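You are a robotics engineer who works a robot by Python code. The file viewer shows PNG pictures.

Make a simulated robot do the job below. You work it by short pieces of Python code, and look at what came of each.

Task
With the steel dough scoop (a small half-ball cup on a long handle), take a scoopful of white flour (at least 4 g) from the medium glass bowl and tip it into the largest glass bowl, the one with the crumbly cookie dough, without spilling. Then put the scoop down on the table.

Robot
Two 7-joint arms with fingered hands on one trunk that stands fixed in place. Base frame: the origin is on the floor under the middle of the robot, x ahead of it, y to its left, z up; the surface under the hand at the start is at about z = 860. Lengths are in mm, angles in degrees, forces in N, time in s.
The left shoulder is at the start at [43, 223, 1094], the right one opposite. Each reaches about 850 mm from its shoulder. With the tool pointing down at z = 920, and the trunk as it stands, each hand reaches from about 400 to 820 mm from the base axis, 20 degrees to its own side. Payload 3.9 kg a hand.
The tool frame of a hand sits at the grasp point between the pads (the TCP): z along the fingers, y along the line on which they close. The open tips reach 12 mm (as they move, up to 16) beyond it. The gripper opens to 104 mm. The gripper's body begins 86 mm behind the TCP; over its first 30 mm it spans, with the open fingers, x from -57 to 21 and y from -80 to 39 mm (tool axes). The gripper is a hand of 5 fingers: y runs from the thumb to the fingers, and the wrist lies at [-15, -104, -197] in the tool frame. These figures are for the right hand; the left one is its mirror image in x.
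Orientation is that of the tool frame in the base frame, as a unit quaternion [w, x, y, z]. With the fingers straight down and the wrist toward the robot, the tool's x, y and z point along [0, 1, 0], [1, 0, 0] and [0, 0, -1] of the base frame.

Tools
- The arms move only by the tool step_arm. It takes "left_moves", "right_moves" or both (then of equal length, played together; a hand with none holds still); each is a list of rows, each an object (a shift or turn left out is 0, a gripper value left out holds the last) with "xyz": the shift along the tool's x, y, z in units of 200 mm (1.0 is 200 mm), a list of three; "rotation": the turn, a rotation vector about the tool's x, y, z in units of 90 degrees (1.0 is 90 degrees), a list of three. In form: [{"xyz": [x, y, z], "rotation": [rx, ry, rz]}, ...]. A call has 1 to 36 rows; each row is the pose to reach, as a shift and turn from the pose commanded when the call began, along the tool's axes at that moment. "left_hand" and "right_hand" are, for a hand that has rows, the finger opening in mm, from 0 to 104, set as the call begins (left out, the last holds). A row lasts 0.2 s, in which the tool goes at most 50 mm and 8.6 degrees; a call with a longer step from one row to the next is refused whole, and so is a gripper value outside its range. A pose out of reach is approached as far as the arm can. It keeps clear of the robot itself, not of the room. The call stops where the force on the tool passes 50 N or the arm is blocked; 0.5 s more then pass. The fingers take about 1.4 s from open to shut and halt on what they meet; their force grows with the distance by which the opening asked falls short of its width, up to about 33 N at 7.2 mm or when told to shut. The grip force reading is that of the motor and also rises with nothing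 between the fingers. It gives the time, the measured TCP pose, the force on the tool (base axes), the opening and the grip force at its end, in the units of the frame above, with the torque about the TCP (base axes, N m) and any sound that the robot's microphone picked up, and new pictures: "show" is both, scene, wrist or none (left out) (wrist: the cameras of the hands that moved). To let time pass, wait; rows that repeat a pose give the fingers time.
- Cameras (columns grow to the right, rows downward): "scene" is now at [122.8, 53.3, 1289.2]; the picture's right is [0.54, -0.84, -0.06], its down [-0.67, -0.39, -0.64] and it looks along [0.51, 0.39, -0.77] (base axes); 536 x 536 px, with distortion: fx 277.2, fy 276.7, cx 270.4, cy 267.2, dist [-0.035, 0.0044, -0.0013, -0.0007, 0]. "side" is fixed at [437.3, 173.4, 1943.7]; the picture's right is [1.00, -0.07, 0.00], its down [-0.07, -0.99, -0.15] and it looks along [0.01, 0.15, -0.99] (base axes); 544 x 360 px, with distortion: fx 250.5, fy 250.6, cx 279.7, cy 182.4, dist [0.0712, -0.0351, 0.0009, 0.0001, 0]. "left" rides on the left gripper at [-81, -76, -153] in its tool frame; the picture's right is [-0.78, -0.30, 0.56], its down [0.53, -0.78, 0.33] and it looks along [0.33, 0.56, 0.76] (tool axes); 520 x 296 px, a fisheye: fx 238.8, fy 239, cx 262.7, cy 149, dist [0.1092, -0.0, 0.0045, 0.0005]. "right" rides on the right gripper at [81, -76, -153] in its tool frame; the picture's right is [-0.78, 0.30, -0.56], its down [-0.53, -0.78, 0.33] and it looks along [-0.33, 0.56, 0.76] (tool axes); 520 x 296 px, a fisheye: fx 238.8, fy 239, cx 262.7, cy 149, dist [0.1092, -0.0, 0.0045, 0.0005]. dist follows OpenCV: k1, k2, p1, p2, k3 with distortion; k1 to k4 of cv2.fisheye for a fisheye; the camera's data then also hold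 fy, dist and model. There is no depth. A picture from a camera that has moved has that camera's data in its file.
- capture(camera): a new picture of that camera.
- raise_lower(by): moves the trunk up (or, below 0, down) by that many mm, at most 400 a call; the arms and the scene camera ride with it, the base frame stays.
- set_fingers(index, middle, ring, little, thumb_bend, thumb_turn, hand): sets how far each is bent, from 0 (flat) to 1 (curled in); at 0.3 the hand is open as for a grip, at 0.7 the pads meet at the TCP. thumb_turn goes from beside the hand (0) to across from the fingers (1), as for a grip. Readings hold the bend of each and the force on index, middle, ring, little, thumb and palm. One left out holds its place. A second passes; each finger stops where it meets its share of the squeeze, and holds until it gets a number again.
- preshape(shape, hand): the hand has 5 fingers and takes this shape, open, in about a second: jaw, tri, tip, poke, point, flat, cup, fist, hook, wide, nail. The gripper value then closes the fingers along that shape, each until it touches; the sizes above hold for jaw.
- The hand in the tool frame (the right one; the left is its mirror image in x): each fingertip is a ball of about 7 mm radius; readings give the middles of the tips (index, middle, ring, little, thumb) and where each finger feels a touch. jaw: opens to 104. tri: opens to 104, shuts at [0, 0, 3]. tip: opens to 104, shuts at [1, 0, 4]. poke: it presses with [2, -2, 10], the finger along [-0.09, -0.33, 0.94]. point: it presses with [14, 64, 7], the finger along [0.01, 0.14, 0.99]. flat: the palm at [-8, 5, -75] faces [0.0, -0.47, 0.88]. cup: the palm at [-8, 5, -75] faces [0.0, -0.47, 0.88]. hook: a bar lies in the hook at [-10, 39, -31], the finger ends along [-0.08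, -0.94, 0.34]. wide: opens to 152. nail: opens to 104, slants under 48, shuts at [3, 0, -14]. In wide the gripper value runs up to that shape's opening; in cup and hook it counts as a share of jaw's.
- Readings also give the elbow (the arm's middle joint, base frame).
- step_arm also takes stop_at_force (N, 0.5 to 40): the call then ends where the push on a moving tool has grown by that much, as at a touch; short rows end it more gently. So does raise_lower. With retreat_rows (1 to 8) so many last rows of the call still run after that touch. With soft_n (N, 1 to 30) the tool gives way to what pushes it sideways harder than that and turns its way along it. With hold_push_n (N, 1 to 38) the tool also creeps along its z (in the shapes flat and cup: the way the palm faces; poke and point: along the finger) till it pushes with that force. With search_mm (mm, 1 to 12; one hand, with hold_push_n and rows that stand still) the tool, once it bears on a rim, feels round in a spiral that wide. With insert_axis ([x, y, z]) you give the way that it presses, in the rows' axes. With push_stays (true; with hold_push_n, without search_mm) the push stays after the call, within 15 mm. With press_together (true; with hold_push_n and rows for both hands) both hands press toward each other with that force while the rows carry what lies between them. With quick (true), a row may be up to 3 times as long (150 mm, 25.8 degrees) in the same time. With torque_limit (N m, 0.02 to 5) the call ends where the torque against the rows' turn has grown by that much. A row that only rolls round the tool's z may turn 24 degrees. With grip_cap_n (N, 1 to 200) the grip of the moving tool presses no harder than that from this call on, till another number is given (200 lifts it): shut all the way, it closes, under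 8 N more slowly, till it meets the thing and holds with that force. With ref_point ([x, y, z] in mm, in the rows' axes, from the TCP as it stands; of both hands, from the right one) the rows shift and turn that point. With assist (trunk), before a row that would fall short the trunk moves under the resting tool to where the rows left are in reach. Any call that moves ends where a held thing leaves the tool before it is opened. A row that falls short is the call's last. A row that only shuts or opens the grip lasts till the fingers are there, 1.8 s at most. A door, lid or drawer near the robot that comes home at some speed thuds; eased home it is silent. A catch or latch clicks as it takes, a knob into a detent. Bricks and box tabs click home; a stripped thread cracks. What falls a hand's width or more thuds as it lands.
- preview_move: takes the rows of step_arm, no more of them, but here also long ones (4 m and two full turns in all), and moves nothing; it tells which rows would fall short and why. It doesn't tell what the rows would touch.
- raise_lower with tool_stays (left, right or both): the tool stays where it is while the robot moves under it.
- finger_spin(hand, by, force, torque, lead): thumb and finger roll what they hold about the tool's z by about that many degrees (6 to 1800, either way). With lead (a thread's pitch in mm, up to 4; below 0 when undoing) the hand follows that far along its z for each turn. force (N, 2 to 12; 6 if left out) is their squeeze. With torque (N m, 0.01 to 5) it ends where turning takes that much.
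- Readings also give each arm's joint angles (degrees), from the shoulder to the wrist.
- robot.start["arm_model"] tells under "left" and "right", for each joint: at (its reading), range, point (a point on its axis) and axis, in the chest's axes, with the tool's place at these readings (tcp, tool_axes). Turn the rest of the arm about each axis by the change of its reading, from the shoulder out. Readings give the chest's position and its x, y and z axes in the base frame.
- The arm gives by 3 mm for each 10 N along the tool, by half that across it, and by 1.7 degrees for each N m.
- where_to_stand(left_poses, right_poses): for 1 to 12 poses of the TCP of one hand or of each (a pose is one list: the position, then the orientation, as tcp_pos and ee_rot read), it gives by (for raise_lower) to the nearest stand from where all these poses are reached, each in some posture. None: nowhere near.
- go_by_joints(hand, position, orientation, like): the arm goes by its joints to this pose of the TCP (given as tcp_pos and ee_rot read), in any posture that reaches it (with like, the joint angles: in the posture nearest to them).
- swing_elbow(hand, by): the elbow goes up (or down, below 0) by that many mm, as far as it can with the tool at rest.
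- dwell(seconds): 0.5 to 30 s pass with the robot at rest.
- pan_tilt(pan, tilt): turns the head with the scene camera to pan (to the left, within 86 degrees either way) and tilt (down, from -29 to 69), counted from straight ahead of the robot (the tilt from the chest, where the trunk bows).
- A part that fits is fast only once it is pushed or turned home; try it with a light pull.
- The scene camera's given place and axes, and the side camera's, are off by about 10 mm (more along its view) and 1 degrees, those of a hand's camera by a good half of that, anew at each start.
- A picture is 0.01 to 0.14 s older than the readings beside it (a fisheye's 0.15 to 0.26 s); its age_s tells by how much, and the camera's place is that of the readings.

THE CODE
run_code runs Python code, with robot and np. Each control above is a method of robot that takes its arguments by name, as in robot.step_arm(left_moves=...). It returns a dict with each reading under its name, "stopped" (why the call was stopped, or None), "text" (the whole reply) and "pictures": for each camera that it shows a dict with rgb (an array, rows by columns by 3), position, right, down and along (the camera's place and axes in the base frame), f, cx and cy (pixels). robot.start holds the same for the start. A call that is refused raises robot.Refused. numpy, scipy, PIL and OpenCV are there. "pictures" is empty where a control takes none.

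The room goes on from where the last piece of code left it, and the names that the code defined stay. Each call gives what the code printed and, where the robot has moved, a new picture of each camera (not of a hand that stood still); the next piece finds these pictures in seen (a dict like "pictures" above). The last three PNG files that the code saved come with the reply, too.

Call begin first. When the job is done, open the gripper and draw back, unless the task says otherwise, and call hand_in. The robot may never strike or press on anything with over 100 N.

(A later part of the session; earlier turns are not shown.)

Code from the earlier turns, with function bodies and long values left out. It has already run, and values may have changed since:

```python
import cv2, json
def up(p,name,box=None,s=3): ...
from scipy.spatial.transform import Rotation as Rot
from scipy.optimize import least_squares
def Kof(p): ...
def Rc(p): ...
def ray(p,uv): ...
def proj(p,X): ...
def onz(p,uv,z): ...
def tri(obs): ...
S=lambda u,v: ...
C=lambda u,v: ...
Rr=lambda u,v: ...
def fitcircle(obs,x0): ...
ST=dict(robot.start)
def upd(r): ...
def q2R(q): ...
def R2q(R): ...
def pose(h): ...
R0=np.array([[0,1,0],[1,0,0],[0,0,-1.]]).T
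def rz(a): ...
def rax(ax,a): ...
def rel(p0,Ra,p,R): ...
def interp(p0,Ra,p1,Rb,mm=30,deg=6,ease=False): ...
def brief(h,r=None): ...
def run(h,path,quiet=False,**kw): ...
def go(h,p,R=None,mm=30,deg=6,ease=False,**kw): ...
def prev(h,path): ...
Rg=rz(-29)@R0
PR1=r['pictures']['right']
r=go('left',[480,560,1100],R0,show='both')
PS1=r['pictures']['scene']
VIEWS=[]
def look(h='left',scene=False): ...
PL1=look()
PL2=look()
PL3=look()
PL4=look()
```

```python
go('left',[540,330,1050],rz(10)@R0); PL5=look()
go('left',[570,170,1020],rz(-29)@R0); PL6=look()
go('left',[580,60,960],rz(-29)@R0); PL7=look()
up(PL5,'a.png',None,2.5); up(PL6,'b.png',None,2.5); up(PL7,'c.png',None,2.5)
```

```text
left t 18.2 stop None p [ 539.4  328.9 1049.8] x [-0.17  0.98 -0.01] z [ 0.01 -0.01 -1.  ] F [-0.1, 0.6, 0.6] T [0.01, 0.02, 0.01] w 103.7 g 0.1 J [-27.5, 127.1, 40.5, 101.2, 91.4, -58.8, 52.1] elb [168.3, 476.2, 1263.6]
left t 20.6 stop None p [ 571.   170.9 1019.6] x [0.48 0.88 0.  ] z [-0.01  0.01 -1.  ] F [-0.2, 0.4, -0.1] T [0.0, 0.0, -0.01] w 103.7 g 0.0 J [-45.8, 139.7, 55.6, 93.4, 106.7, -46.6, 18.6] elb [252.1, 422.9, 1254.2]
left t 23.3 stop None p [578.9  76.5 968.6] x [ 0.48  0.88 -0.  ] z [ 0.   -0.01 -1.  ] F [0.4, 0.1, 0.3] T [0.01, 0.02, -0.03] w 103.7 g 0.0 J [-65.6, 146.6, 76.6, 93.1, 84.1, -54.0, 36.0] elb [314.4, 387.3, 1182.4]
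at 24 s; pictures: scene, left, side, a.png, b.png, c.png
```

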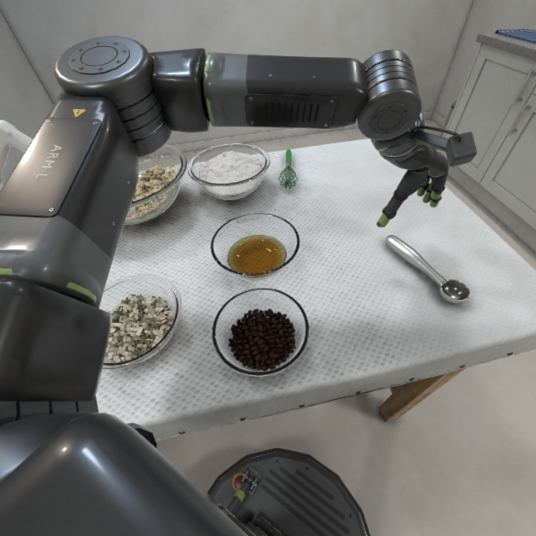

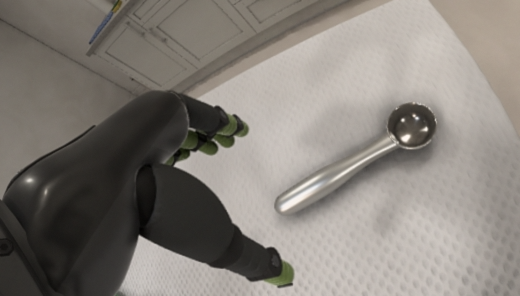

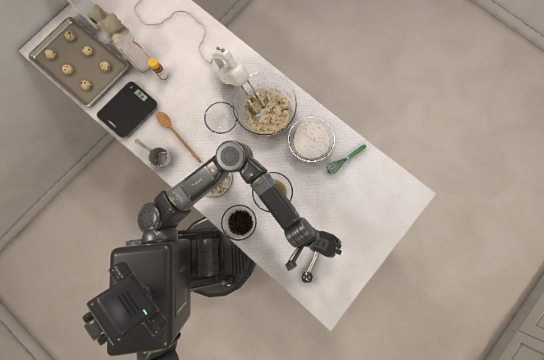

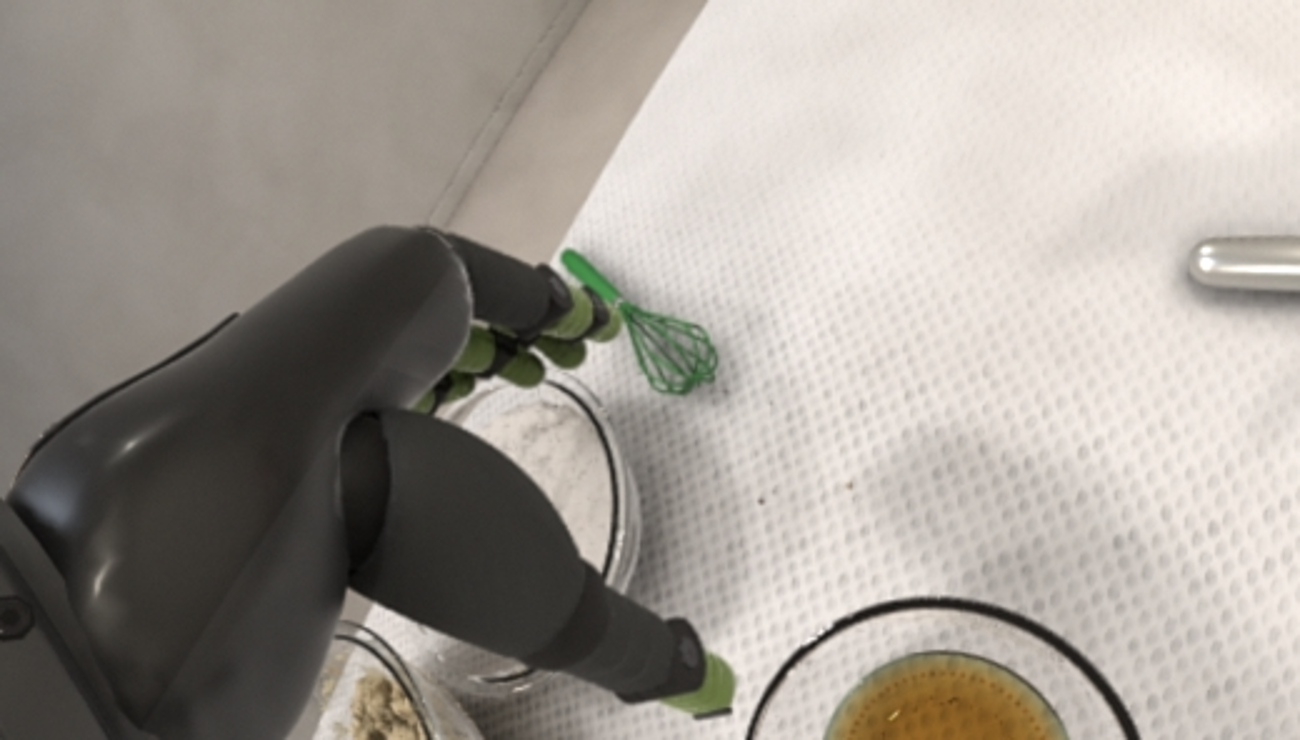

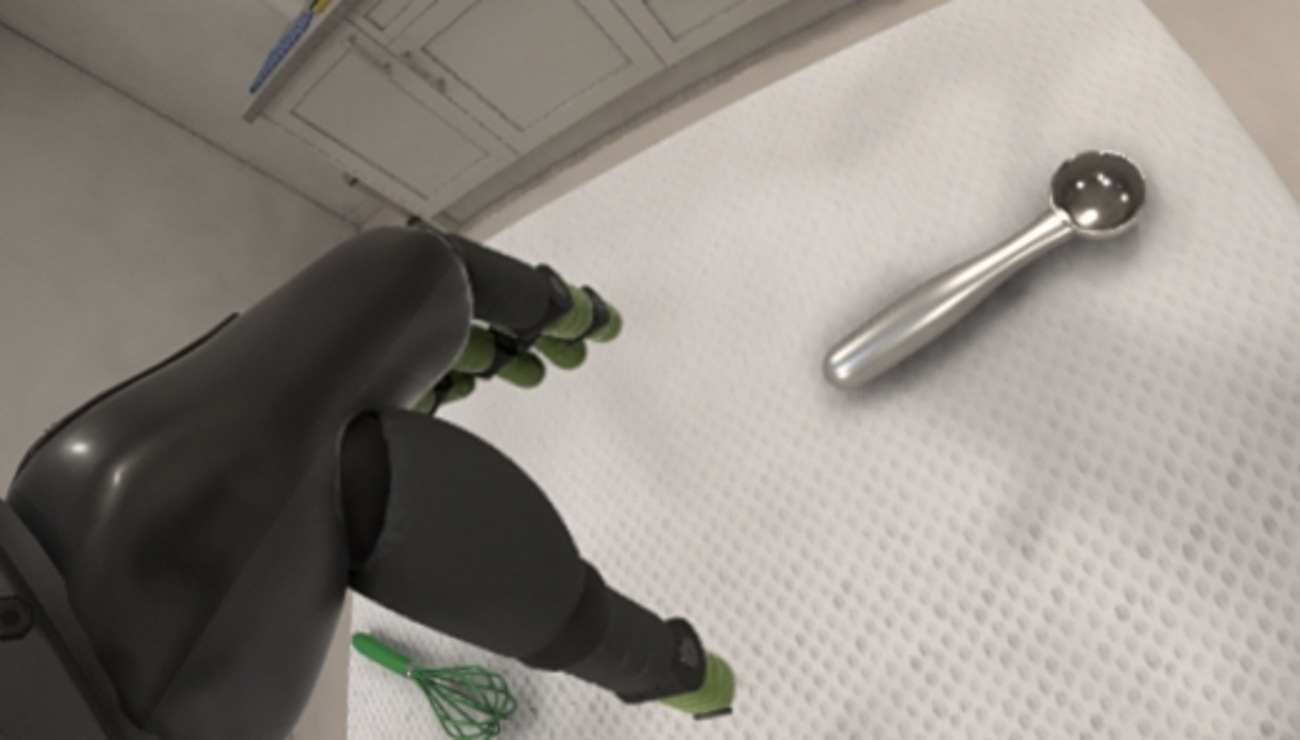

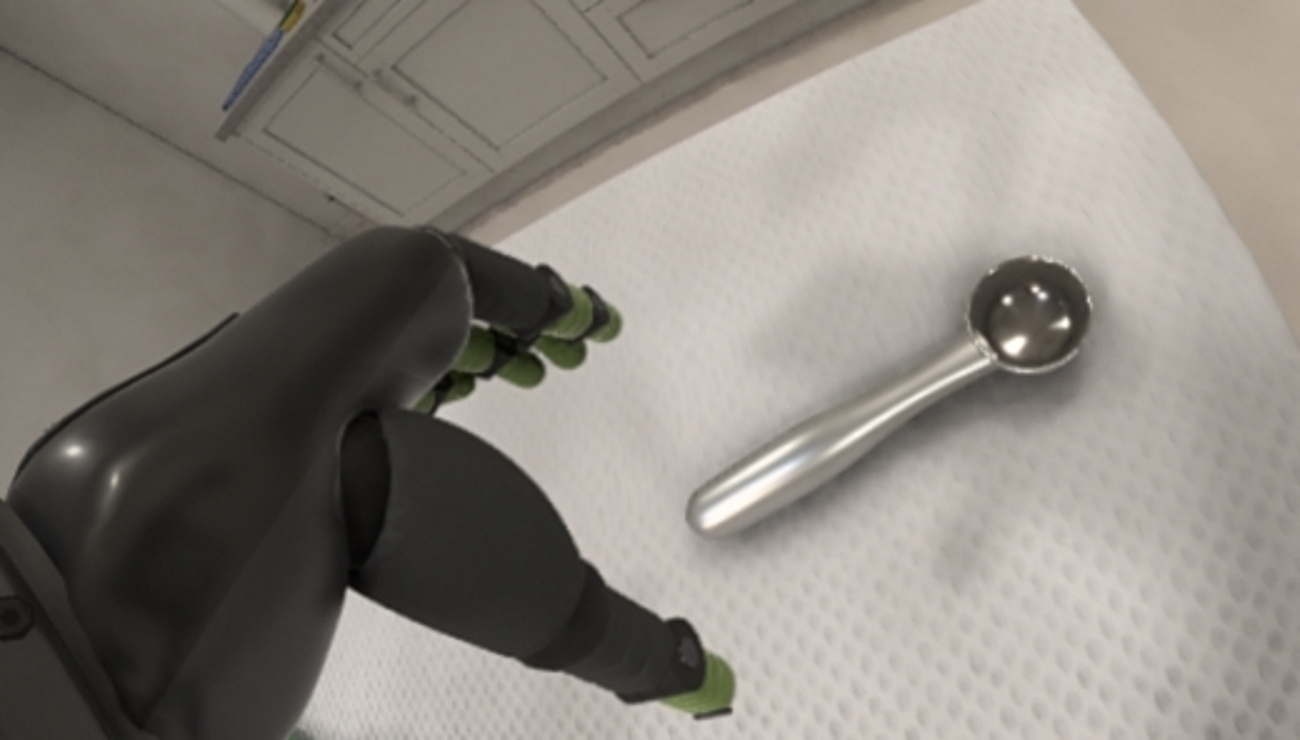

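```python
U=lambda u,v:(u/2.5-.3,v/2.5-.3)
feat={
'red':[(PL1,U(1045,264)),(PL2,U(1193,172)),(PL3,U(1209,437)),(PL4,U(1046,638)),(PL5,U(762,500))],
'yel':[(PL1,U(1119,229)),(PL2,U(1256,140)),(PL4,U(1134,714)),(PL5,U(850,486))],
'fer':[(PL1,U(830,151)),(PL2,U(969,73)),(PL3,U(995,178)),(PL4,U(1085,277)),(PL5,U(618,303)),(PL6,U(411,671))],
'wend':[(PL1,U(746,139)),(PL2,U(872,67)),(PL3,U(894,122)),(PL4,U(1058,149)),(PL5,U(569,258)),(PL6,U(359,640))],
'dk':[(PL3,U(1213,324)),(PL4,U(1146,560))],
'hend':[(PL5,U(1213,264)),(PL6,U(845,367)),(PL7,U(712,511))],
'cup':[(PL6,U(1098,194)),(PL7,U(1030,314))],
}
for k,o in feat.items(): print(k,tri(o))
def corr(p,x):
    q=dict(p); Rt=p['tcp'][1]
    Rn=Rc(p)@Rot.from_rotvec(np.radians(x[3:6])).as_matrix()
    q['position']=np.array(p['position'])+Rt@x[:3]; q['right'],q['down'],q['along']=Rn.T; return q
names=list(feat)
def f(x):
    r=[]
    for i,k in enumerate(names):
        for p,uv in feat[k]: r+=list((proj(corr(p,x),x[6+3*i:9+3*i])[0]-uv)/0.7)
    return np.r_[r,x[:3]/4,x[3:6]/0.6]
x0=np.r_[np.zeros(6),np.concatenate([tri(feat[k])[0] for k in names])]
s=least_squares(f,x0); XC=s.x[:6]; print(XC,np.sqrt(np.mean(s.fun**2)),np.sqrt(np.diag(np.linalg.inv(s.jac.T@s.jac)))[:9])
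for i,k in enumerate(names): print(k,s.x[6+3*i:9+3*i])
for p in VIEWS: print(p['tcp'][1].T@(p['position']-p['tcp'][0]))
# FK
AM=robot.start['arm_model']
def fk(h,q,chest=None):
    m=AM[h]; cp=np.array(ST['chest position']) if chest is None else chest; CA=np.array(ST['chest axes']).T
    R=np.eye(3);t=np.zeros(3);pts=[];axs=[]
    for i in range(7):
        a=np.array(m['axis'][i]);a=a/np.linalg.norm(a);pt=np.array(m['point'][i])
        pts.append(cp+CA@(R@pt+t));axs.append(CA@R@a)
        Ri=Rot.from_rotvec(a*np.radians(q[i]-m['at'][i])).as_matrix()
        t=R@(pt-Ri@pt)+t;R=R@Ri
    return cp+CA@(R@np.array(m['tcp'])+t),CA@R@np.array(m['tool_axes']).T,np.array(pts),np.array(axs)
p,R,pts,_=fk('left',ST['left_joint angles']);print(p,pose('left')[0]);print(R,pose('left')[1]);print(pts,ST['chest position'],ST['chest axes'])
```

```text
red (array([577.45, 362.  , 874.13]), [1.1, 1.3, 1.0, 1.2, 1.2])
yel (array([569.49, 308.52, 872.69]), [1.0, 1.2, 1.8, 1.9])
fer (array([748.26, 428.33, 895.71]), [0.5, 1.5, 1.3, 1.8, 1.2, 0.8])
wend (array([828.66, 475.94, 887.79]), [0.4, 1.7, 1.8, 2.7, 1.8, 2.2])
dk (array([635.98, 338.21, 866.98]), [0.5, 0.5])
hend (array([601.31,  87.06, 887.18]), [1.5, 1.6, 0.4])
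cup (array([525.81, -47.27, 896.19]), [0.8, 0.8])
[ 3.26  3.24  1.59 -0.06  0.5  -0.16] 0.6294217785913113 [1.61 1.76 3.98 0.23 0.23 0.09 0.98 0.78 4.28]
red [578.38 362.79 873.9 ]
yel [570.34 309.39 873.22]
fer [750.48 428.93 891.94]
wend [831.49 476.64 883.  ]
dk [635.99 340.41 869.88]
hend [603.65  87.08 884.59]
cup [527.69 -46.35 896.46]
[ -82.6   -77.32 -153.79]
[ -79.29  -77.3  -152.51]
[ -80.46  -76.4  -152.77]
[ -82.5   -77.04 -154.13]
[ -81.15  -75.53 -151.85]
[ -82.86  -75.55 -154.2 ]
[ -81.27  -77.09 -153.81]
[578.38  74.26 969.6 ] [578.9  76.5 968.6]
[[ 0.48  0.88  0.  ]
 [ 0.88 -0.48 -0.  ]
 [-0.    0.   -1.  ]] [[ 0.48  0.88  0.  ]
 [ 0.88 -0.48 -0.01]
 [-0.    0.01 -1.  ]]
[[  42.86  149.4  1097.96]
 [  42.89  218.9  1098.16]
 [ 120.9   272.98 1123.83]
 [ 314.52  382.74 1182.54]
 [ 382.99  311.5  1180.83]
 [ 493.44  138.67 1166.32]
 [ 522.62  122.49 1122.55]] [3.4, -1.6, 1101.3] [[0.9939, 0.0001, -0.1103], [0.0, 1.0, 0.0009], [0.1103, -0.0009, 0.9939]]
at 24 s; pictures: none, as the robot has not moved
```

```python
from scipy import ndimage as ndi
import matplotlib; matplotlib.use('Agg'); import matplotlib.pyplot as plt
def cc(p): return corr(p,XC)
def ortho(p,xs,ys,z,gray=True):
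    X,Y=np.meshgrid(xs,ys); uv=proj(p,np.c_[X.ravel(),Y.ravel(),np.full(X.size,z)]).astype(np.float32)
    im=p['rgb'].astype(np.float32)
    if gray: im=im.mean(2)
    return cv2.remap(im,uv[:,0].reshape(X.shape),uv[:,1].reshape(X.shape),cv2.INTER_CUBIC)
def sweep(ps,xs,ys,zs,sg=7):
    sc=[]
    for z in zs:
        ims=[]
        for p in ps:
            a=ortho(p,xs,ys,z); a=ndi.gaussian_filter(a,1)-ndi.gaussian_filter(a,5); ims.append(a/np.sqrt(ndi.gaussian_filter(a*a,sg)+.05))
        s=0;n=0
        for i in range(len(ims)):
            for j in range(i): s=s+ndi.gaussian_filter(ims[i]*ims[j],sg);n+=1
        sc.append(s/n)
    sc=np.array(sc); return zs[sc.argmax(0)],sc.max(0)
xs=np.arange(490,700,1.);ys=np.arange(400,610,1.);zs=np.arange(880,970,1.5)
H,Sx=sweep([cc(p) for p in (PL1,PL2,PL3,PL4)],xs,ys,zs)
fig,ax=plt.subplots(1,3,figsize=(18,6))
e=[xs[0],xs[-1],ys[0],ys[-1]]
plt.colorbar(ax[0].imshow(H,origin='lower',extent=e,cmap='turbo'));plt.colorbar(ax[1].imshow(Sx,origin='lower',extent=e))
ax[2].imshow(np.clip(ortho(cc(PL3),xs,ys,925,False),0,255).astype(np.uint8),origin='lower',extent=e);plt.tight_layout();plt.savefig('a.png',dpi=80);plt.close()
print(H[30:181:15,30:181:15])
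print('flour rim outer',fitcircle([(cc(PL1),[U(996,300),U(930,450),U(820,493),U(662,350)]),(cc(PL2),[U(1197,205),U(1120,345),U(1000,378),U(848,230)]),(cc(PL3),[U(1150,440),U(1080,610),U(920,675),U(698,450),U(920,222)]),(cc(PL4),[U(1014,450),U(950,600),U(810,666),U(830,248)])],[590,500,950,95]))
print('flour edge',fitcircle([(cc(PL1),[U(950,340),U(830,460),U(708,350),U(835,218),U(915,425)]),(cc(PL2),[U(1132,245),U(1010,346),U(883,230),U(1000,121)]),(cc(PL3),[U(1072,440),U(920,600),U(751,470),U(920,280),U(800,565),U(1030,560)]),(cc(PL4),[U(965,440),U(820,598),U(668,430),U(810,298)])],[590,500,920,75]))
```

```text
Traceback (most recent call last):
  File "code8", line 3, in <module>
    import matplotlib; matplotlib.use('Agg'); import matplotlib.pyplot as plt
    ^^^^^^^^^^^^^^^^^
ModuleNotFoundError: No module named 'matplotlib'
at 24 s; pictures: none, as the robot has not moved
```

```python
from scipy import ndimage as ndi
def cc(p): return corr(p,XC)
def ortho(p,xs,ys,z,gray=True):
    X,Y=np.meshgrid(xs,ys); uv=proj(p,np.c_[X.ravel(),Y.ravel(),np.full(X.size,z)]).astype(np.float32)
    im=p['rgb'].astype(np.float32)
    if gray: im=im.mean(2)
    return cv2.remap(im,uv[:,0].reshape(X.shape).copy(),uv[:,1].reshape(X.shape).copy(),cv2.INTER_CUBIC)
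def sweep(ps,xs,ys,zs,sg=7):
    sc=[]
    for z in zs:
        ims=[]
        for p in ps:
            a=ortho(p,xs,ys,z); a=ndi.gaussian_filter(a,1)-ndi.gaussian_filter(a,5); ims.append(a/np.sqrt(ndi.gaussian_filter(a*a,sg)+.05))
        s=0;n=0
        for i in range(len(ims)):
            for j in range(i): s=s+ndi.gaussian_filter(ims[i]*ims[j],sg);n+=1
        sc.append(s/n)
    sc=np.array(sc); return zs[sc.argmax(0)],sc.max(0)
xs=np.arange(490,700,1.);ys=np.arange(400,610,1.);zs=np.arange(880,970,1.5)
H,Sx=sweep([cc(p) for p in (PL1,PL2,PL3,PL4)],xs,ys,zs)
def cm(a,lo,hi): return cv2.applyColorMap(np.clip((a-lo)/(hi-lo)*255,0,255).astype(np.uint8),cv2.COLORMAP_TURBO)[:,:,::-1]
up(np.hstack([cm(H,900,960)[::-1],cm(Sx,0,1)[::-1],np.clip(ortho(cc(PL3),xs,ys,930,False),0,255).astype(np.uint8)[::-1]]),'a.png',None,2.4)
print(xs[30:181:15]);print(np.c_[ys[30:181:15],H[30:181:15,30:181:15]][::-1])
print('flour rim outer',fitcircle([(cc(PL1),[U(996,300),U(930,450),U(820,493),U(662,350)]),(cc(PL2),[U(1197,205),U(1120,345),U(1000,378),U(848,230)]),(cc(PL3),[U(1150,440),U(1080,610),U(920,675),U(698,450),U(920,222)]),(cc(PL4),[U(1014,450),U(950,600),U(810,666),U(830,248)])],[590,500,950,95]))
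print('flour edge',fitcircle([(cc(PL1),[U(950,340),U(830,460),U(708,350),U(835,218),U(915,425)]),(cc(PL2),[U(1132,245),U(1010,346),U(883,230),U(1000,121)]),(cc(PL3),[U(1072,440),U(920,600),U(751,470),U(920,280),U(800,565),U(1030,560)]),(cc(PL4),[U(965,440),U(820,598),U(668,430),U(810,298)])],[590,500,920,75]))
r=robot.capture(camera='side'); PSide=r['pictures']['side']
up(PSide,'b.png',(190,30,380,180),7); up(PS1,'c.png',(0,100,290,260),5)
```

```text
[520. 535. 550. 565. 580. 595. 610. 625. 640. 655. 670.]
[[580.  928.  880.  913.  916.  931.  934.  935.5 935.5 944.5 892.  892. ]
 [565.  965.5 922.  925.  923.5 926.5 932.5 937.  940.  941.5 944.5 958. ]
 [550.  919.  920.5 917.5 920.5 925.  932.5 935.5 943.  944.5 943.  934. ]
 [535.  911.5 913.  913.  916.  922.  931.  934.  938.5 944.5 944.5 935.5]
 [520.  911.5 911.5 913.  914.5 917.5 926.5 934.  938.5 941.5 943.  938.5]
 [505.  913.  913.  913.  914.5 917.5 926.5 931.  935.5 938.5 940.  938.5]
 [490.  911.5 911.5 911.5 914.5 914.5 920.5 926.5 929.5 931.  935.5 937. ]
 [475.  913.  911.5 913.  913.  913.  917.5 919.  926.5 928.  935.5 935.5]
 [460.  947.5 911.5 908.5 911.5 913.  913.  916.  922.  920.5 932.5 920.5]
 [445.  946.  944.5 907.  905.5 908.5 913.  914.5 917.5 916.  923.5 920.5]
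 [430.  953.5 944.5 949.  907.  907.  910.  913.  916.  916.  961.  896.5]]
flour rim outer (array([593.96, 505.99, 951.37, 102.99]), array([-0.5,  0.5, -1.4,  0.2,  0. ,  0. ,  2.3, -3. , -1.7,  0.3,  0.5, -0.3,  1.7, -0.2,  0.1,  0. ,  1.2]))
flour edge (array([597.96, 509.06, 929.9 ,  80.09]), array([ 1. ,  1.6, -4.1,  0.7,  6.1, -4.2,  0.2, -2. ,  2.9, -3.9, -2.8, -0.2,  0.5, -0.3,  0.9,  1. , -1.7,  3. ,  1.2]))
at 24 s; pictures: a.png, b.png, c.png
```

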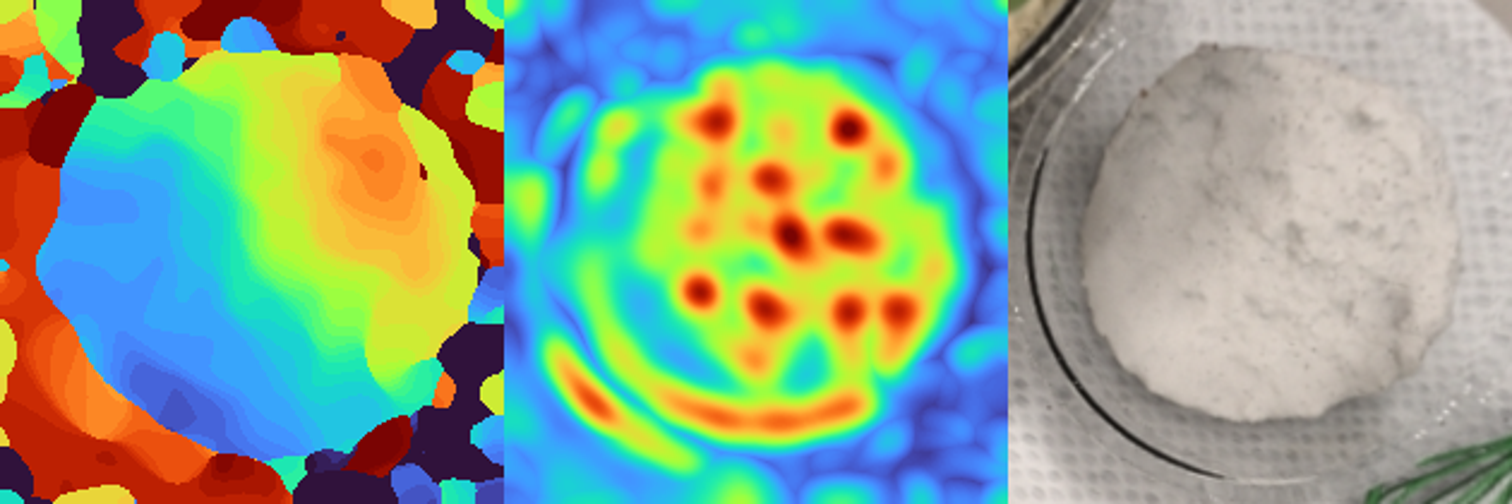

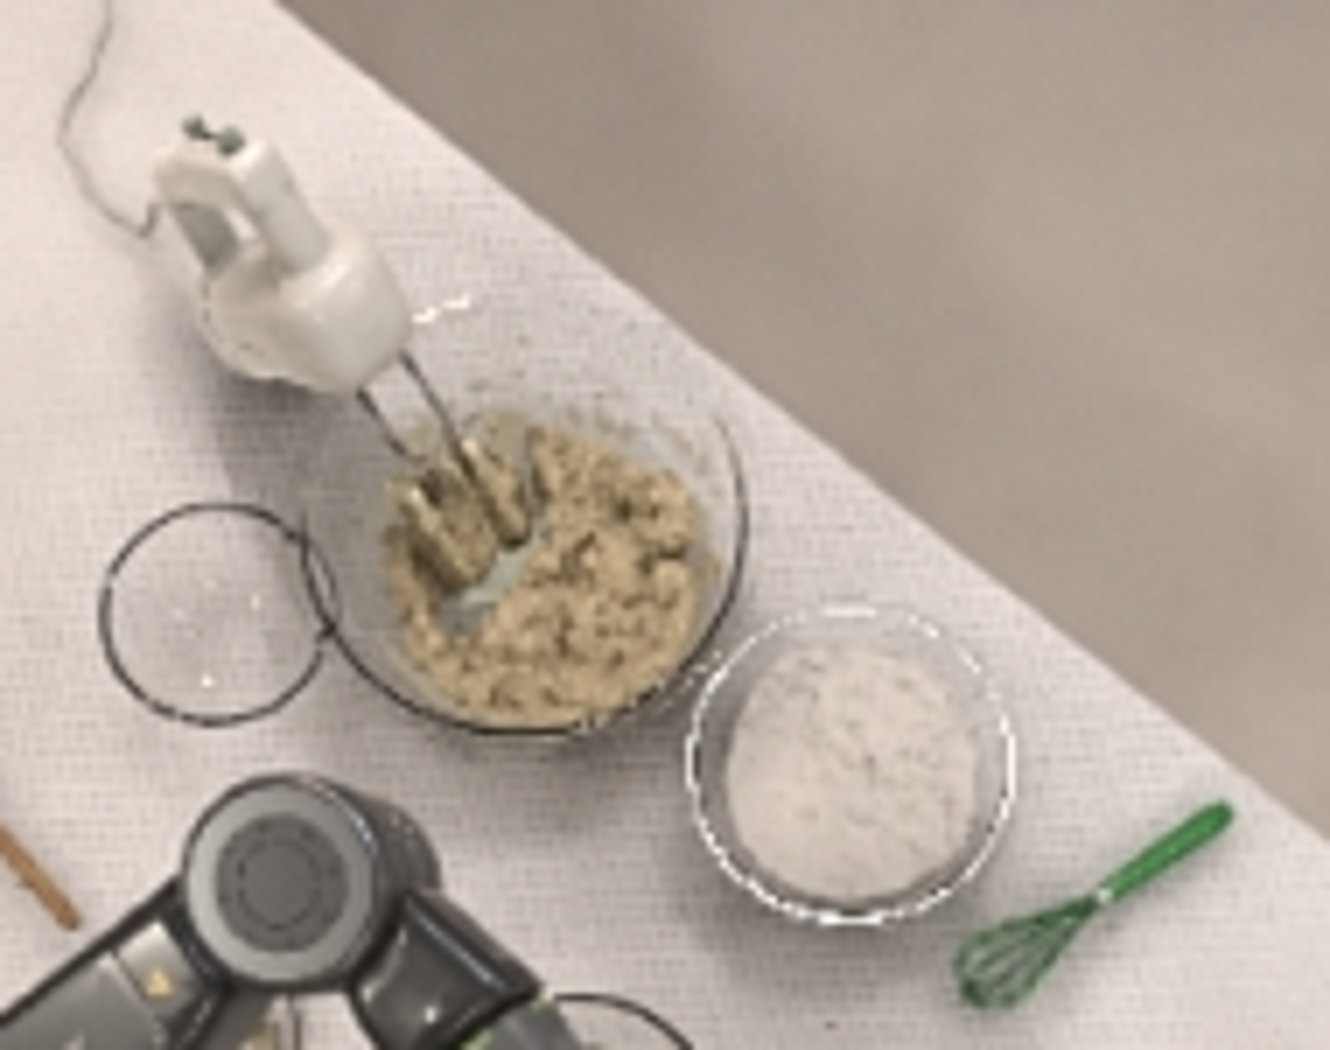

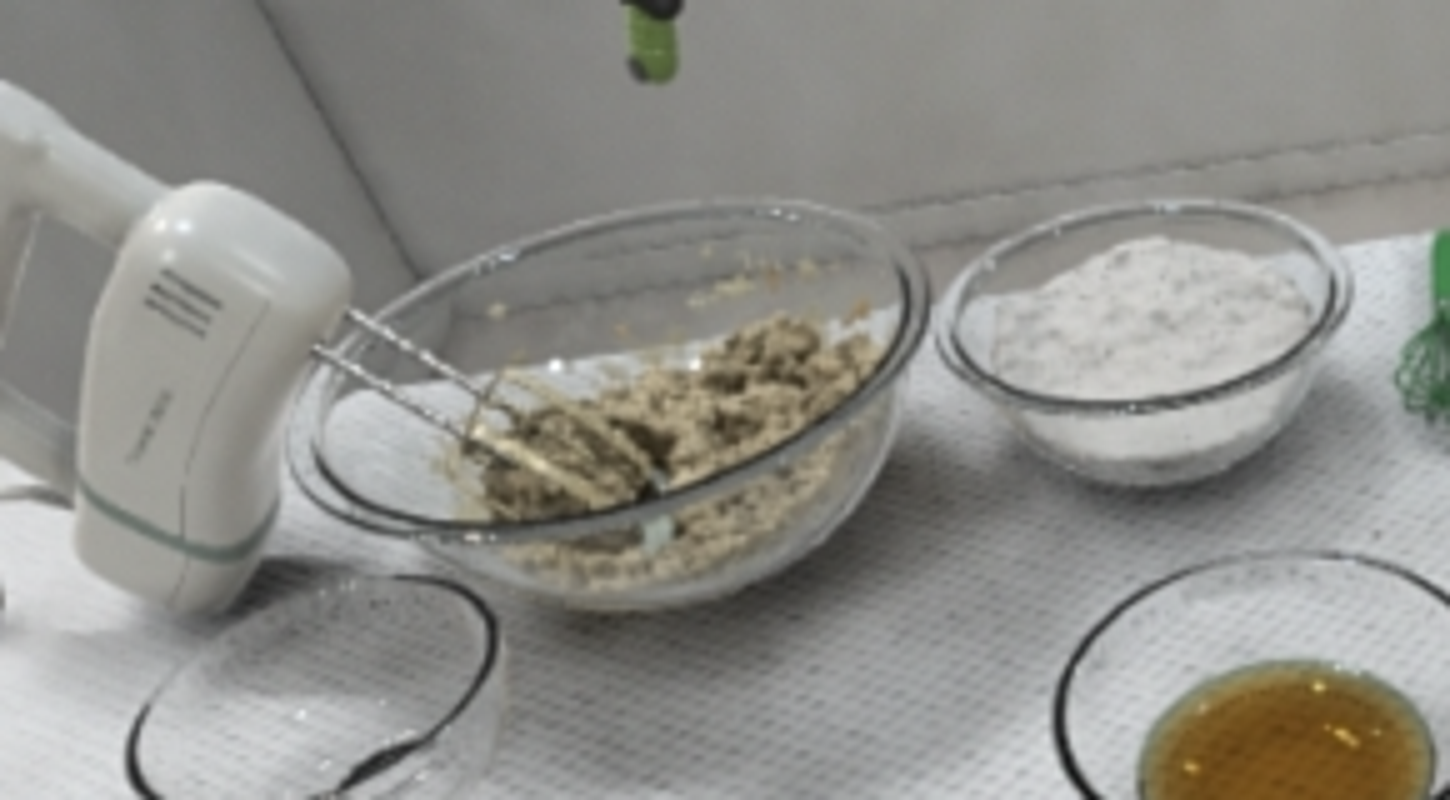

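```python
# correct side and scene cameras against points known from the hand camera
Sb=lambda u,v:(190+u/7-.43,30+v/7-.43)
Cc=lambda u,v:(u/5-.4,100+v/5-.4)
known={k:s.x[6+3*i:9+3*i] for i,k in enumerate(names)}
for k,uv in [('fer',Sb(1103,895)),('wend',Sb(1220,812)),('red',Sb(830,1024)),('cup',S(628,988)),('hend',S(686,843))]:
    print(k,'side off',onz(PSide,uv,known[k][2])-known[k])
for k,uv in [('cup',(458,288)),('hend',(395,239)),('wend',(289,149))]:
    print(k,'scene off',onz(PS1,uv,known[k][2])-known[k])
for nm,a,b in [('beat in 1',(360,392),(315,350)),('beat in 2',(403,355),(350,313)),('tip1',(465,585),(630,500)),('tip2',(520,545),(660,475)),('mixer top',(340,270),(220,195))]:
    print(nm,tri([(PSide,Sb(*a)),(PS1,Cc(*b))]))
print('dough rim',fitcircle([(cc(PL2),[U(1010,355),U(1200,440),U(1280,660),U(800,400),U(690,560)]),(cc(PL1),[U(840,505),U(930,600),U(975,720),U(487,700)]),(cc(PL3),[U(620,553),U(760,610),U(848,720),U(408,720)]),(cc(PL4),[U(612,560),U(570,400),U(570,690)])],[400,650,980,135]))
print('dough rim',fitcircle([(PSide,[Sb(760,530),Sb(530,745),Sb(700,670),Sb(440,300),Sb(310,610)]),(PS1,[Cc(288,450),Cc(932,290),Cc(720,197),Cc(450,543),Cc(700,505),Cc(480,255),Cc(860,410)])],[400,650,980,135]))
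print('flour rim',fitcircle([(PSide,[Sb(688,765),Sb(1016,765),Sb(850,605),Sb(850,925)]),(PS1,[Cc(935,320),Cc(1353,285),Cc(1170,199),Cc(1120,415),Cc(1290,365),Cc(1000,235)])],[590,500,950,100]))
xs=np.arange(300,540,1.);ys=np.arange(520,760,1.);zs=np.arange(880,980,2)
H2,S2=sweep([cc(p) for p in (PL1,PL2)],xs,ys,zs)
print(xs[60:221:20]);print(np.c_[ys[20:181:20],H2[20:181:20,60:221:20]][::-1])
up(PL7,'a.png',(260,80,460,240),7); up(PL6,'b.png',(310,40,480,170),7)
```

```text
fer side off [-5.55 -5.95 -0.  ]
wend side off [-6.59 -4.21 -0.  ]
red side off [-4.51 -4.96  0.  ]
cup side off [ 0.86 -2.98  0.  ]
hend side off [-2.02 -2.97 -0.  ]
cup scene off [-26.94  -2.44   0.  ]
hend scene off [-27.3  -10.55  -0.  ]
wend scene off [-34.92 -25.68   0.  ]
beat in 1 (array([ 318.55,  720.7 , 1002.97]), [2.3, 2.3])
beat in 2 (array([ 345.03,  742.21, 1000.83]), [1.2, 1.2])
tip1 (array([368.99, 637.17, 920.11]), [1.3, 1.3])
tip2 (array([403.09, 670.09, 901.06]), [0.7, 0.7])
mixer top (array([ 324.94,  753.04, 1061.2 ]), [4.6, 4.6])
dough rim (array([408.19, 662.4 , 972.09, 145.74]), array([-2.3,  3.1, -1.1, -0.1, -4.4,  1.6, -0.7, -2.5, -1.7, -1.7,  0.1, -1.5,  6.1,  5.8,  0.4, -1.1]))
dough rim (array([408.8 , 656.77, 972.51, 142.12]), array([-3.9, -0.6, -1.5, -0.9, -4.2, -0.3,  0.9,  0.4, -1. ,  5.3,  3.9,  1.9]))
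flour rim (array([589.46, 501.19, 944.2 , 100.8 ]), array([-5.8, -2.6, -3.2, -2.6,  0.8,  2.6, -2.4,  2.9,  2.6,  7.7]))
[360. 380. 400. 420. 440. 460. 480. 500. 520.]
[[700. 880. 880. 922. 970. 924. 942. 968. 882. 948.]
 [680. 880. 978. 942. 918. 970. 952. 934. 936. 936.]
 [660. 880. 978. 880. 966. 956. 894. 916. 926. 934.]
 [640. 880. 880. 938. 918. 916. 920. 924. 932. 934.]
 [620. 880. 894. 922. 920. 918. 922. 926. 938. 938.]
 [600. 880. 880. 920. 920. 924. 926. 932. 942. 942.]
 [580. 910. 922. 920. 926. 928. 930. 952. 950. 944.]
 [560. 890. 926. 928. 932. 940. 958. 960. 882. 962.]
 [540. 892. 972. 906. 912. 950. 942. 966. 964. 962.]]
at 24 s; pictures: a.png, b.png
```

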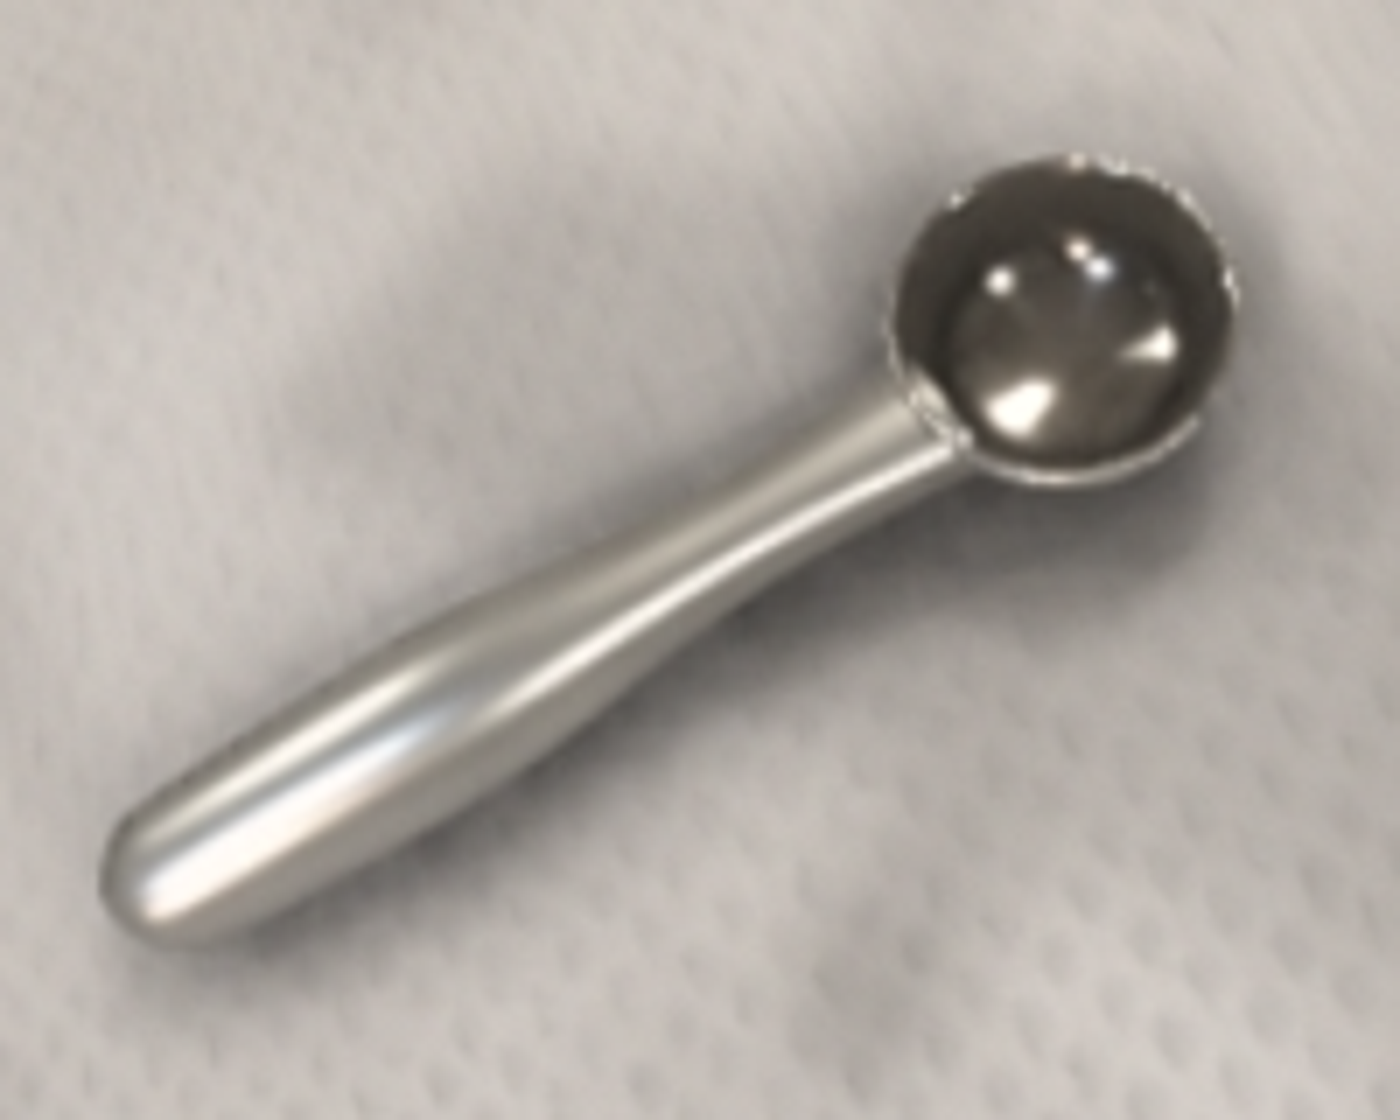

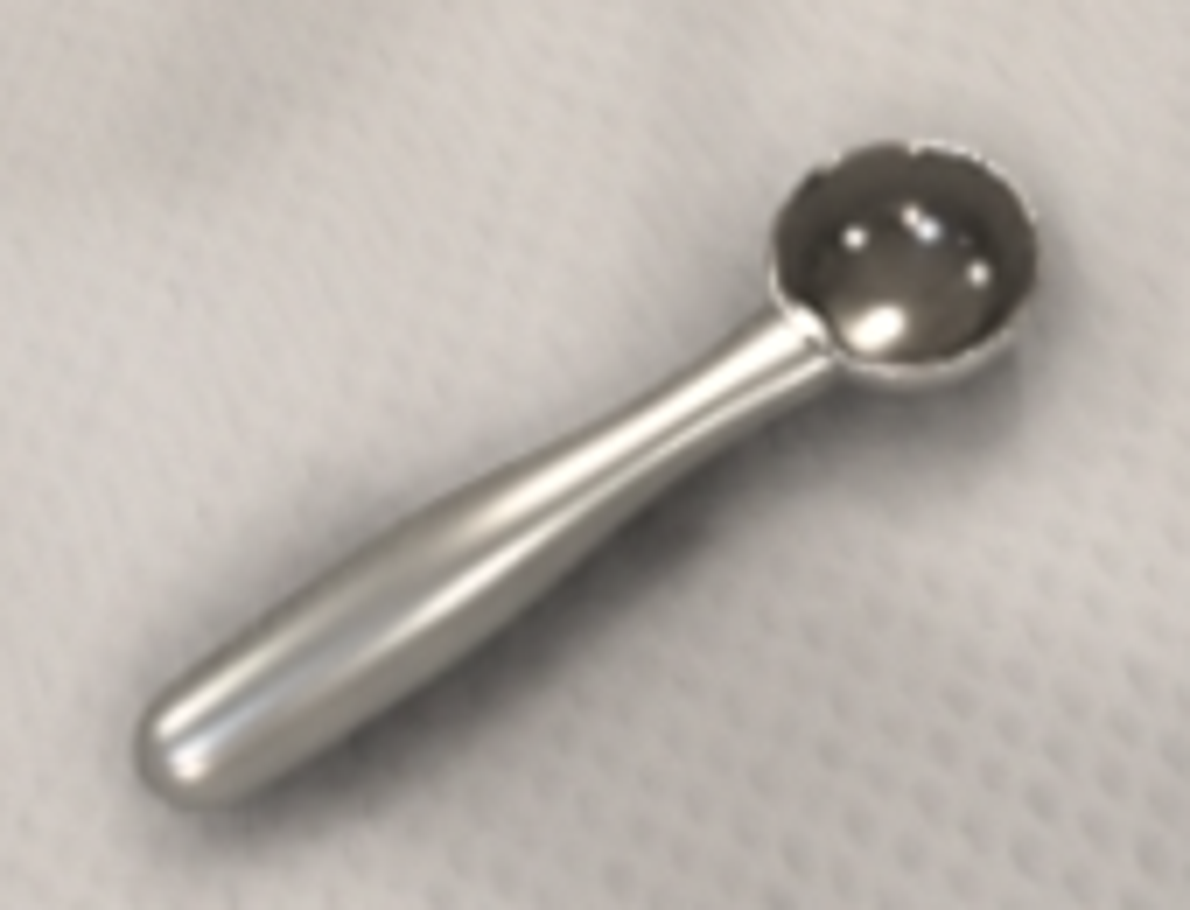

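```python
A7=lambda u,v:(260+u/7-.43,80+v/7-.43)
A6=lambda u,v:(310+u/7-.43,40+v/7-.43)
def fitrim(obs,x0):
    def f(x):
        n=np.array([x[4],x[5],1.]);n/=np.linalg.norm(n);r=[]
        for p,pts in obs:
            for uv in pts:
                o,d=ray(p,uv);X=o+d*((x[:3]-o)@n)/(d@n);r.append(np.linalg.norm(X-x[:3])-x[3])
        return r
    s=least_squares(f,x0);return s.x,np.round(s.fun,1)
print(fitrim([(cc(PL7),[A7(888,320),A7(955,200),A7(1075,155),A7(1180,195),A7(1236,295),A7(1195,420),A7(1060,478),A7(975,452)]),(cc(PL6),[A6(772,260),A6(815,172),A6(915,142),A6(1000,170),A6(1038,245),A6(1000,335),A6(900,370)])],[527,-46,896,22,0,0]))
for a,b in [((135,822),(235,930)),((270,720),(370,857)),((430,620),(520,765)),((560,560),(625,680)),((700,495),(750,590)),((880,380),(940,485))]:
    z=886
    A=onz(cc(PL7),A7(*a),z);B=onz(cc(PL7),A7(*b),z);m=(A+B)/2;o,d=ray(cc(PL7),proj(cc(PL7),m)[0])
    ax=np.array([.496,.868,0]);nn=np.cross(ax,d);nn/=np.linalg.norm(nn)
    print(m,'s',round((m-known['cup'])@ax,1),'w',round(abs((A-B)@nn),1))
print('end',onz(cc(PL7),A7(108,915),884))
LIM=np.array(AM['left']['range'])
def ik(p,R,q0,h='left',qref=None,w=0.02,it=60):
    q=np.array(q0,float)
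    for _ in range(it):
        pp,RR,pts,axs=fk(h,q)
        e=np.r_[np.array(p)-pp,200*Rot.from_matrix(R@RR.T).as_rotvec()]
        J=np.vstack([np.cross(axs,pp-pts).T,200*axs.T])
        Ji=J.T@np.linalg.inv(J@J.T+25*np.eye(6))
        mid=LIM.mean(1);half=(LIM[:,1]-LIM[:,0])/2;u=(q-mid)/half
        g=-w*u**3*3 if qref is None else -w*np.radians(q-qref)*5
        dq=Ji@e+(np.eye(7)-Ji@J)@g
        dq=np.degrees(dq);dq*=min(1,15/np.abs(dq).max())
        q=np.clip(q+dq,LIM[:,0]+1,LIM[:,1]-1)
        if np.abs(dq).max()<.05: break
    pp,RR,pts,axs=fk(h,q)
    return q,np.linalg.norm(np.array(p)-pp)+200*np.linalg.norm(Rot.from_matrix(R@RR.T).as_rotvec()),pts
Rg=rz(-29.7)@R0
rng=np.random.default_rng(0)
for i in range(14):
    q,e,pts=ik([583,50,886],Rg,rng.uniform(LIM[:,0],LIM[:,1])*.8,it=150)
    if e<3: print(q.round(),round(e,1),pts[3].round())
```

```text
(array([527.37, -44.27, 903.38,  22.26,   0.01,   0.08]), array([-0.2, -1.1,  0. ,  0.1,  0.5,  0.8,  0.5, -0.5,  0.6,  0.7,  0. ,  0.1, -0.9, -0.7, -0.1]))
[601.43  86.69 886.  ] s 152.1 w 22.5
[590.31  62.85 886.  ] s 125.9 w 25.8
[577.43  37.68 886.  ] s 97.6 w 25.4
[567.74  19.56 886.  ] s 77.1 w 19.9
[556.62   0.31 886.  ] s 54.9 w 15.4
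[541.36 -26.09 886.  ] s 24.4 w 17.0
end [609.92 100.09 884.  ]
[  99.   31.  -96.   91. -111.   55. -141.] 0.0 [ 335.  368. 1108.]
at 24 s; pictures: none, as the robot has not moved
```

```python
TZ=872.
FB=np.array([594,506.]);FBz=951;FBr=103
DB=np.array([408,661.]);DBz=975;DBr=145
BOWLS=[(FB,FBz,FBr,'flour'),(DB,DBz,DBr,'dough'),(np.array([418,298.]),932,84,'honey'),(np.array([273,190.]),922,71,'choc'),(np.array([200,365.]),925,76,'nuts'),(np.array([220,600.]),935,70,'empty')]
def segd(P,a,b):
    a=np.array(a,float);b=np.array(b,float);t=np.clip((P-a)@(b-a)/((b-a)@(b-a)),0,1);return np.linalg.norm(P-(a+t[:,None]*(b-a)),axis=1)
def clear(P,r):
    D={'table':P[:,2]-TZ-r}
    for c,z,R,n in BOWLS:
        rho=np.linalg.norm(P[:,:2]-c,axis=1)
        d=np.hypot(rho-(R-6),P[:,2]-z+3)-7
        d=np.where((P[:,2]<z)&(rho>R-12),np.minimum(d,rho-R),d)
        D[n]=d-r
    D['mixer']=np.minimum(segd(P,[310,765,1020],[300,780,900]),segd(P,[310,765,1020],[235,865,1060]))-55-r
    D['beat']=segd(P,[332,731,1000],[386,654,915])-35-r
    k=min(D,key=lambda k:D[k].min());return D[k].min(),k,int(D[k].argmin())
HS=np.array([(-6,19,4,8),(11,19,4,8),(27,19,0,8),(42,15,-12,8),(0,-19,3,9),(-6,38,-20,11),(11,38,-20,11),(28,38,-22,11),(45,34,-35,11),(-8,35,-55,14),(15,35,-55,14),(42,30,-60,14),(0,-35,-28,13),(0,-45,-65,21),(15,-15,-100,42),(15,-55,-145,42),(15,-104,-197,52),(-88,-82,-165,32),(55,0,0,11),(25,0,0,13),(-20,0,0,13),(-50,0,0,9)],float)
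CUP=np.array([-112,0,-8.])
def allclear(p,R,pts=None):
    P=p+HS[:,:3]@R.T;r=HS[:,3]
    if pts is not None:
        t=np.linspace(0,1,7)[:,None]
        P=np.vstack([P,pts[3]+(pts[5]-pts[3])*t,pts[1]+(pts[3]-pts[1])*t]);r=np.r_[r,[48]*7,[58]*7]
    return clear(P,r)
def Rsc(psi,pitch=0,roll=0):
    # pitch>0: cup down; roll>0: wrist goes to tool +y
    R=rz(psi)@R0
    return R@rax([0,1,0],pitch)@rax([1,0,0],roll)
print(Rsc(0,30)@np.array([-1,0,0]),Rsc(0,0,30)@np.array([0,0,-1]))
def tcp_of(c,R): return np.array(c,float)-R@CUP
qn=np.array([99,31,-96,91,-111,55,-141.])
def margin(q): return np.minimum(q-LIM[:,0],LIM[:,1]-q).min()
for psi in (30,45,60,75,90,105):
    q=qn.copy()
    for pit,c in ((0,(600,510,1000)),(35,(615,515,915)),(55,(590,515,915))):
        R=Rsc(psi,pit);p=tcp_of(c,R);q,e,pts=ik(p,R,q,it=120)
        print(psi,pit,q.round(),round(e,1),pts[3].round(),allclear(p,R,pts))
```

```text
[ 0.   -0.87 -0.5 ] [0.5  0.   0.87]
30 0 [ 102.   73.  -80.   69. -110.   71. -154.] 0.0 [ 155.  527. 1114.] (np.float64(1.3840090245550982), 'dough', 4)
30 35 [ 110.   59. -104.   69. -131.   80. -148.] 0.0 [ 225.  489. 1139.] (np.float64(1.1344143921289955), 'flour', 20)
30 55 [ 117.   52. -119.   74. -136.   91. -147.] 0.0 [ 249.  465. 1166.] (np.float64(18.432505715506665), 'dough', 4)
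45 0 [ 101.   75.  -80.   80. -119.   80. -131.] 0.0 [ 143.  531. 1112.] (np.float64(1.993830189358544), 'dough', 0)
45 35 [ 112.   54. -109.   66. -128.   91. -136.] 0.0 [ 243.  474. 1150.] (np.float64(-4.960222169228752), 'dough', 19)
45 55 [ 116.   44. -124.   64. -128.   99. -141.] 0.0 [ 279.  434. 1174.] (np.float64(18.05568514517922), 'dough', 20)
60 0 [ 104.   75.  -83.   87. -124.   91. -112.] 0.0 [ 147.  530. 1116.] (np.float64(1.0638713236155866), 'dough', 4)
60 35 [ 113.   49. -114.   61. -122.  100. -125.] 0.0 [ 266.  452. 1159.] (np.float64(-8.208285665480801), 'dough', 1)
60 55 [ 113.   36. -125.   49. -121.  106. -138.] 0.0 [ 309.  399. 1166.] (np.float64(16.672196824557872), 'dough', 0)
75 0 [ 109.   71.  -91.   90. -123.  102.  -93.] 0.0 [ 165.  522. 1127.] (np.float64(1.1851020377570016), 'dough', 0)
75 35 [ 112.   42. -117.   52. -115.  108. -116.] 0.0 [ 290.  425. 1161.] (np.float64(-6.173600929200704), 'dough', 1)
75 55 [ 106.   26. -123.   24. -119.  112. -141.] 0.0 [ 343.  346. 1136.] (np.float64(17.067235479395173), 'dough', 0)
90 0 [ 114.   65.  -97.   89. -119.  111.  -76.] 0.0 [ 192.  508. 1143.] (np.float64(3.8395558531993714), 'dough', 1)
90 35 [ 110.   35. -119.   38. -108.  114. -110.] 1.7 [ 317.  390. 1154.] (np.float64(7.559216576791627), 'dough', 1)
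90 55 [ 105.   23. -126.   18. -111.  114. -135.] 37.3 [ 349.  333. 1133.] (np.float64(22.703096247605934), 'dough', 0)
105 0 [ 121.   57. -110.   84. -107.  114.  -58.] 2.3 [ 221.  484. 1174.] (np.float64(25.244904968087653), 'flour', 0)
105 35 [ 102.   20. -121.    6. -104.  114. -115.] 32.7 [ 356.  315. 1120.] (np.float64(13.793442379892955), 'flour', 0)
105 55 [ 103.   18. -132.    6.  -99.  114. -130.] 85.9 [ 359.  306. 1119.] (np.float64(31.748576881122162), 'flour', 20)
at 24 s; pictures: none, as the robot has not moved
```

```python
for psi in (-15,0,10):
    q=qn.copy()
    for pit,c in ((55,(612,545,975)),(55,(612,545,922)),(42,(615,505,915)),(30,(610,475,917)),(15,(605,480,950)),(4,(600,480,1000))):
        R=Rsc(psi,pit);p=tcp_of(c,R);q,e,pts=ik(p,R,q,it=120)
        print(psi,pit,q.round(),round(e,1),pts[3].round(),allclear(p,R,pts))
res=[]
ct=np.array([440,620,1005.])
for psi in range(-60,91,15):
    for az in range(0,91,15):   # az: 0 = pure pitch, 90 = pure roll
        axl=[np.sin(np.radians(az)),np.cos(np.radians(az)),0]
        q=np.array([102,73,-80,69,-110,71,-154.])
        for a in (45,90,130):
            R=rz(psi)@R0@rax(axl,a);p=tcp_of(ct,R);q,e,pts=ik(p,R,q,it=50)
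        if e<3: res.append((psi,az,q.round(),margin(q).round(),pts[3].round(),allclear(p,R,pts)))
for r in res: print(*r)
```

```text
-15 55 [ 141.   56. -146.   72. -117.   38. -171.] 50.9 [ 189.  485. 1223.] (np.float64(58.21526541106664), 'flour', 21)
-15 55 [ 131.   61. -138.   75. -129.   38. -171.] 16.2 [ 191.  498. 1185.] (np.float64(7.6184504782492475), 'flour', 21)
-15 42 [ 132.   56. -143.   68. -104.   34. -171.] 55.3 [ 209.  484. 1197.] (np.float64(7.792208998236951), 'flour', 20)
-15 30 [ 116.   60. -114.   62.  -96.   45. -171.] 113.1 [ 214.  494. 1151.] (np.float64(2.7335512966897895), 'flour', 0)
-15 15 [ 101.   52.  -78.   32.  -90.   63. -171.] 213.5 [ 260.  464. 1121.] (np.float64(3.88343176447162), 'flour', 0)
-15 4 [ 106.   45.  -71.   18.  -89.   74. -171.] 255.3 [ 284.  437. 1145.] (np.float64(33.126825495388225), 'flour', 0)
0 55 [ 127.   59. -123.   72. -132.   60. -171.] 11.1 [ 206.  490. 1185.] (np.float64(58.50910621325221), 'flour', 21)
0 55 [ 114.   62. -111.   74. -140.   61. -171.] 0.0 [ 207.  499. 1145.] (np.float64(8.526159333579862), 'flour', 21)
0 42 [ 113.   62. -108.   72. -128.   59. -171.] 3.7 [ 209.  499. 1141.] (np.float64(11.070698385006345), 'flour', 20)
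0 30 [ 112.   63. -106.   70. -116.   57. -171.] 12.6 [ 203.  503. 1139.] (np.float64(6.746922630466443), 'flour', 1)
0 15 [ 109.   63.  -98.   57.  -96.   58. -171.] 74.7 [ 205.  502. 1133.] (np.float64(6.522203871979002), 'flour', 0)
0 4 [ 105.   60.  -81.   44.  -91.   68. -171.] 115.7 [ 223.  492. 1129.] (np.float64(33.74916284244169), 'flour', 1)
10 55 [ 120.   57. -112.   70. -138.   72. -170.] 0.0 [ 223.  484. 1170.] (np.float64(58.88850195678225), 'flour', 21)
10 55 [ 115.   58. -114.   72. -141.   69. -163.] 0.0 [ 224.  487. 1152.] (np.float64(9.65566815129607), 'flour', 21)
10 42 [ 112.   60. -107.   72. -132.   68. -163.] 0.0 [ 217.  494. 1142.] (np.float64(13.658999527697425), 'flour', 20)
10 30 [ 108.   64.  -99.   74. -124.   66. -163.] 0.0 [ 203.  504. 1129.] (np.float64(8.684522663774903), 'flour', 1)
10 15 [ 105.   66.  -91.   66. -109.   64. -171.] 5.9 [ 190.  511. 1122.] (np.float64(7.255798385864832), 'flour', 1)
10 4 [ 107.   66.  -87.   58.  -98.   67. -171.] 34.7 [ 189.  511. 1128.] (np.float64(22.22157190534019), 'dough', 18)
at 24 s; pictures: none, as the robot has not moved
```

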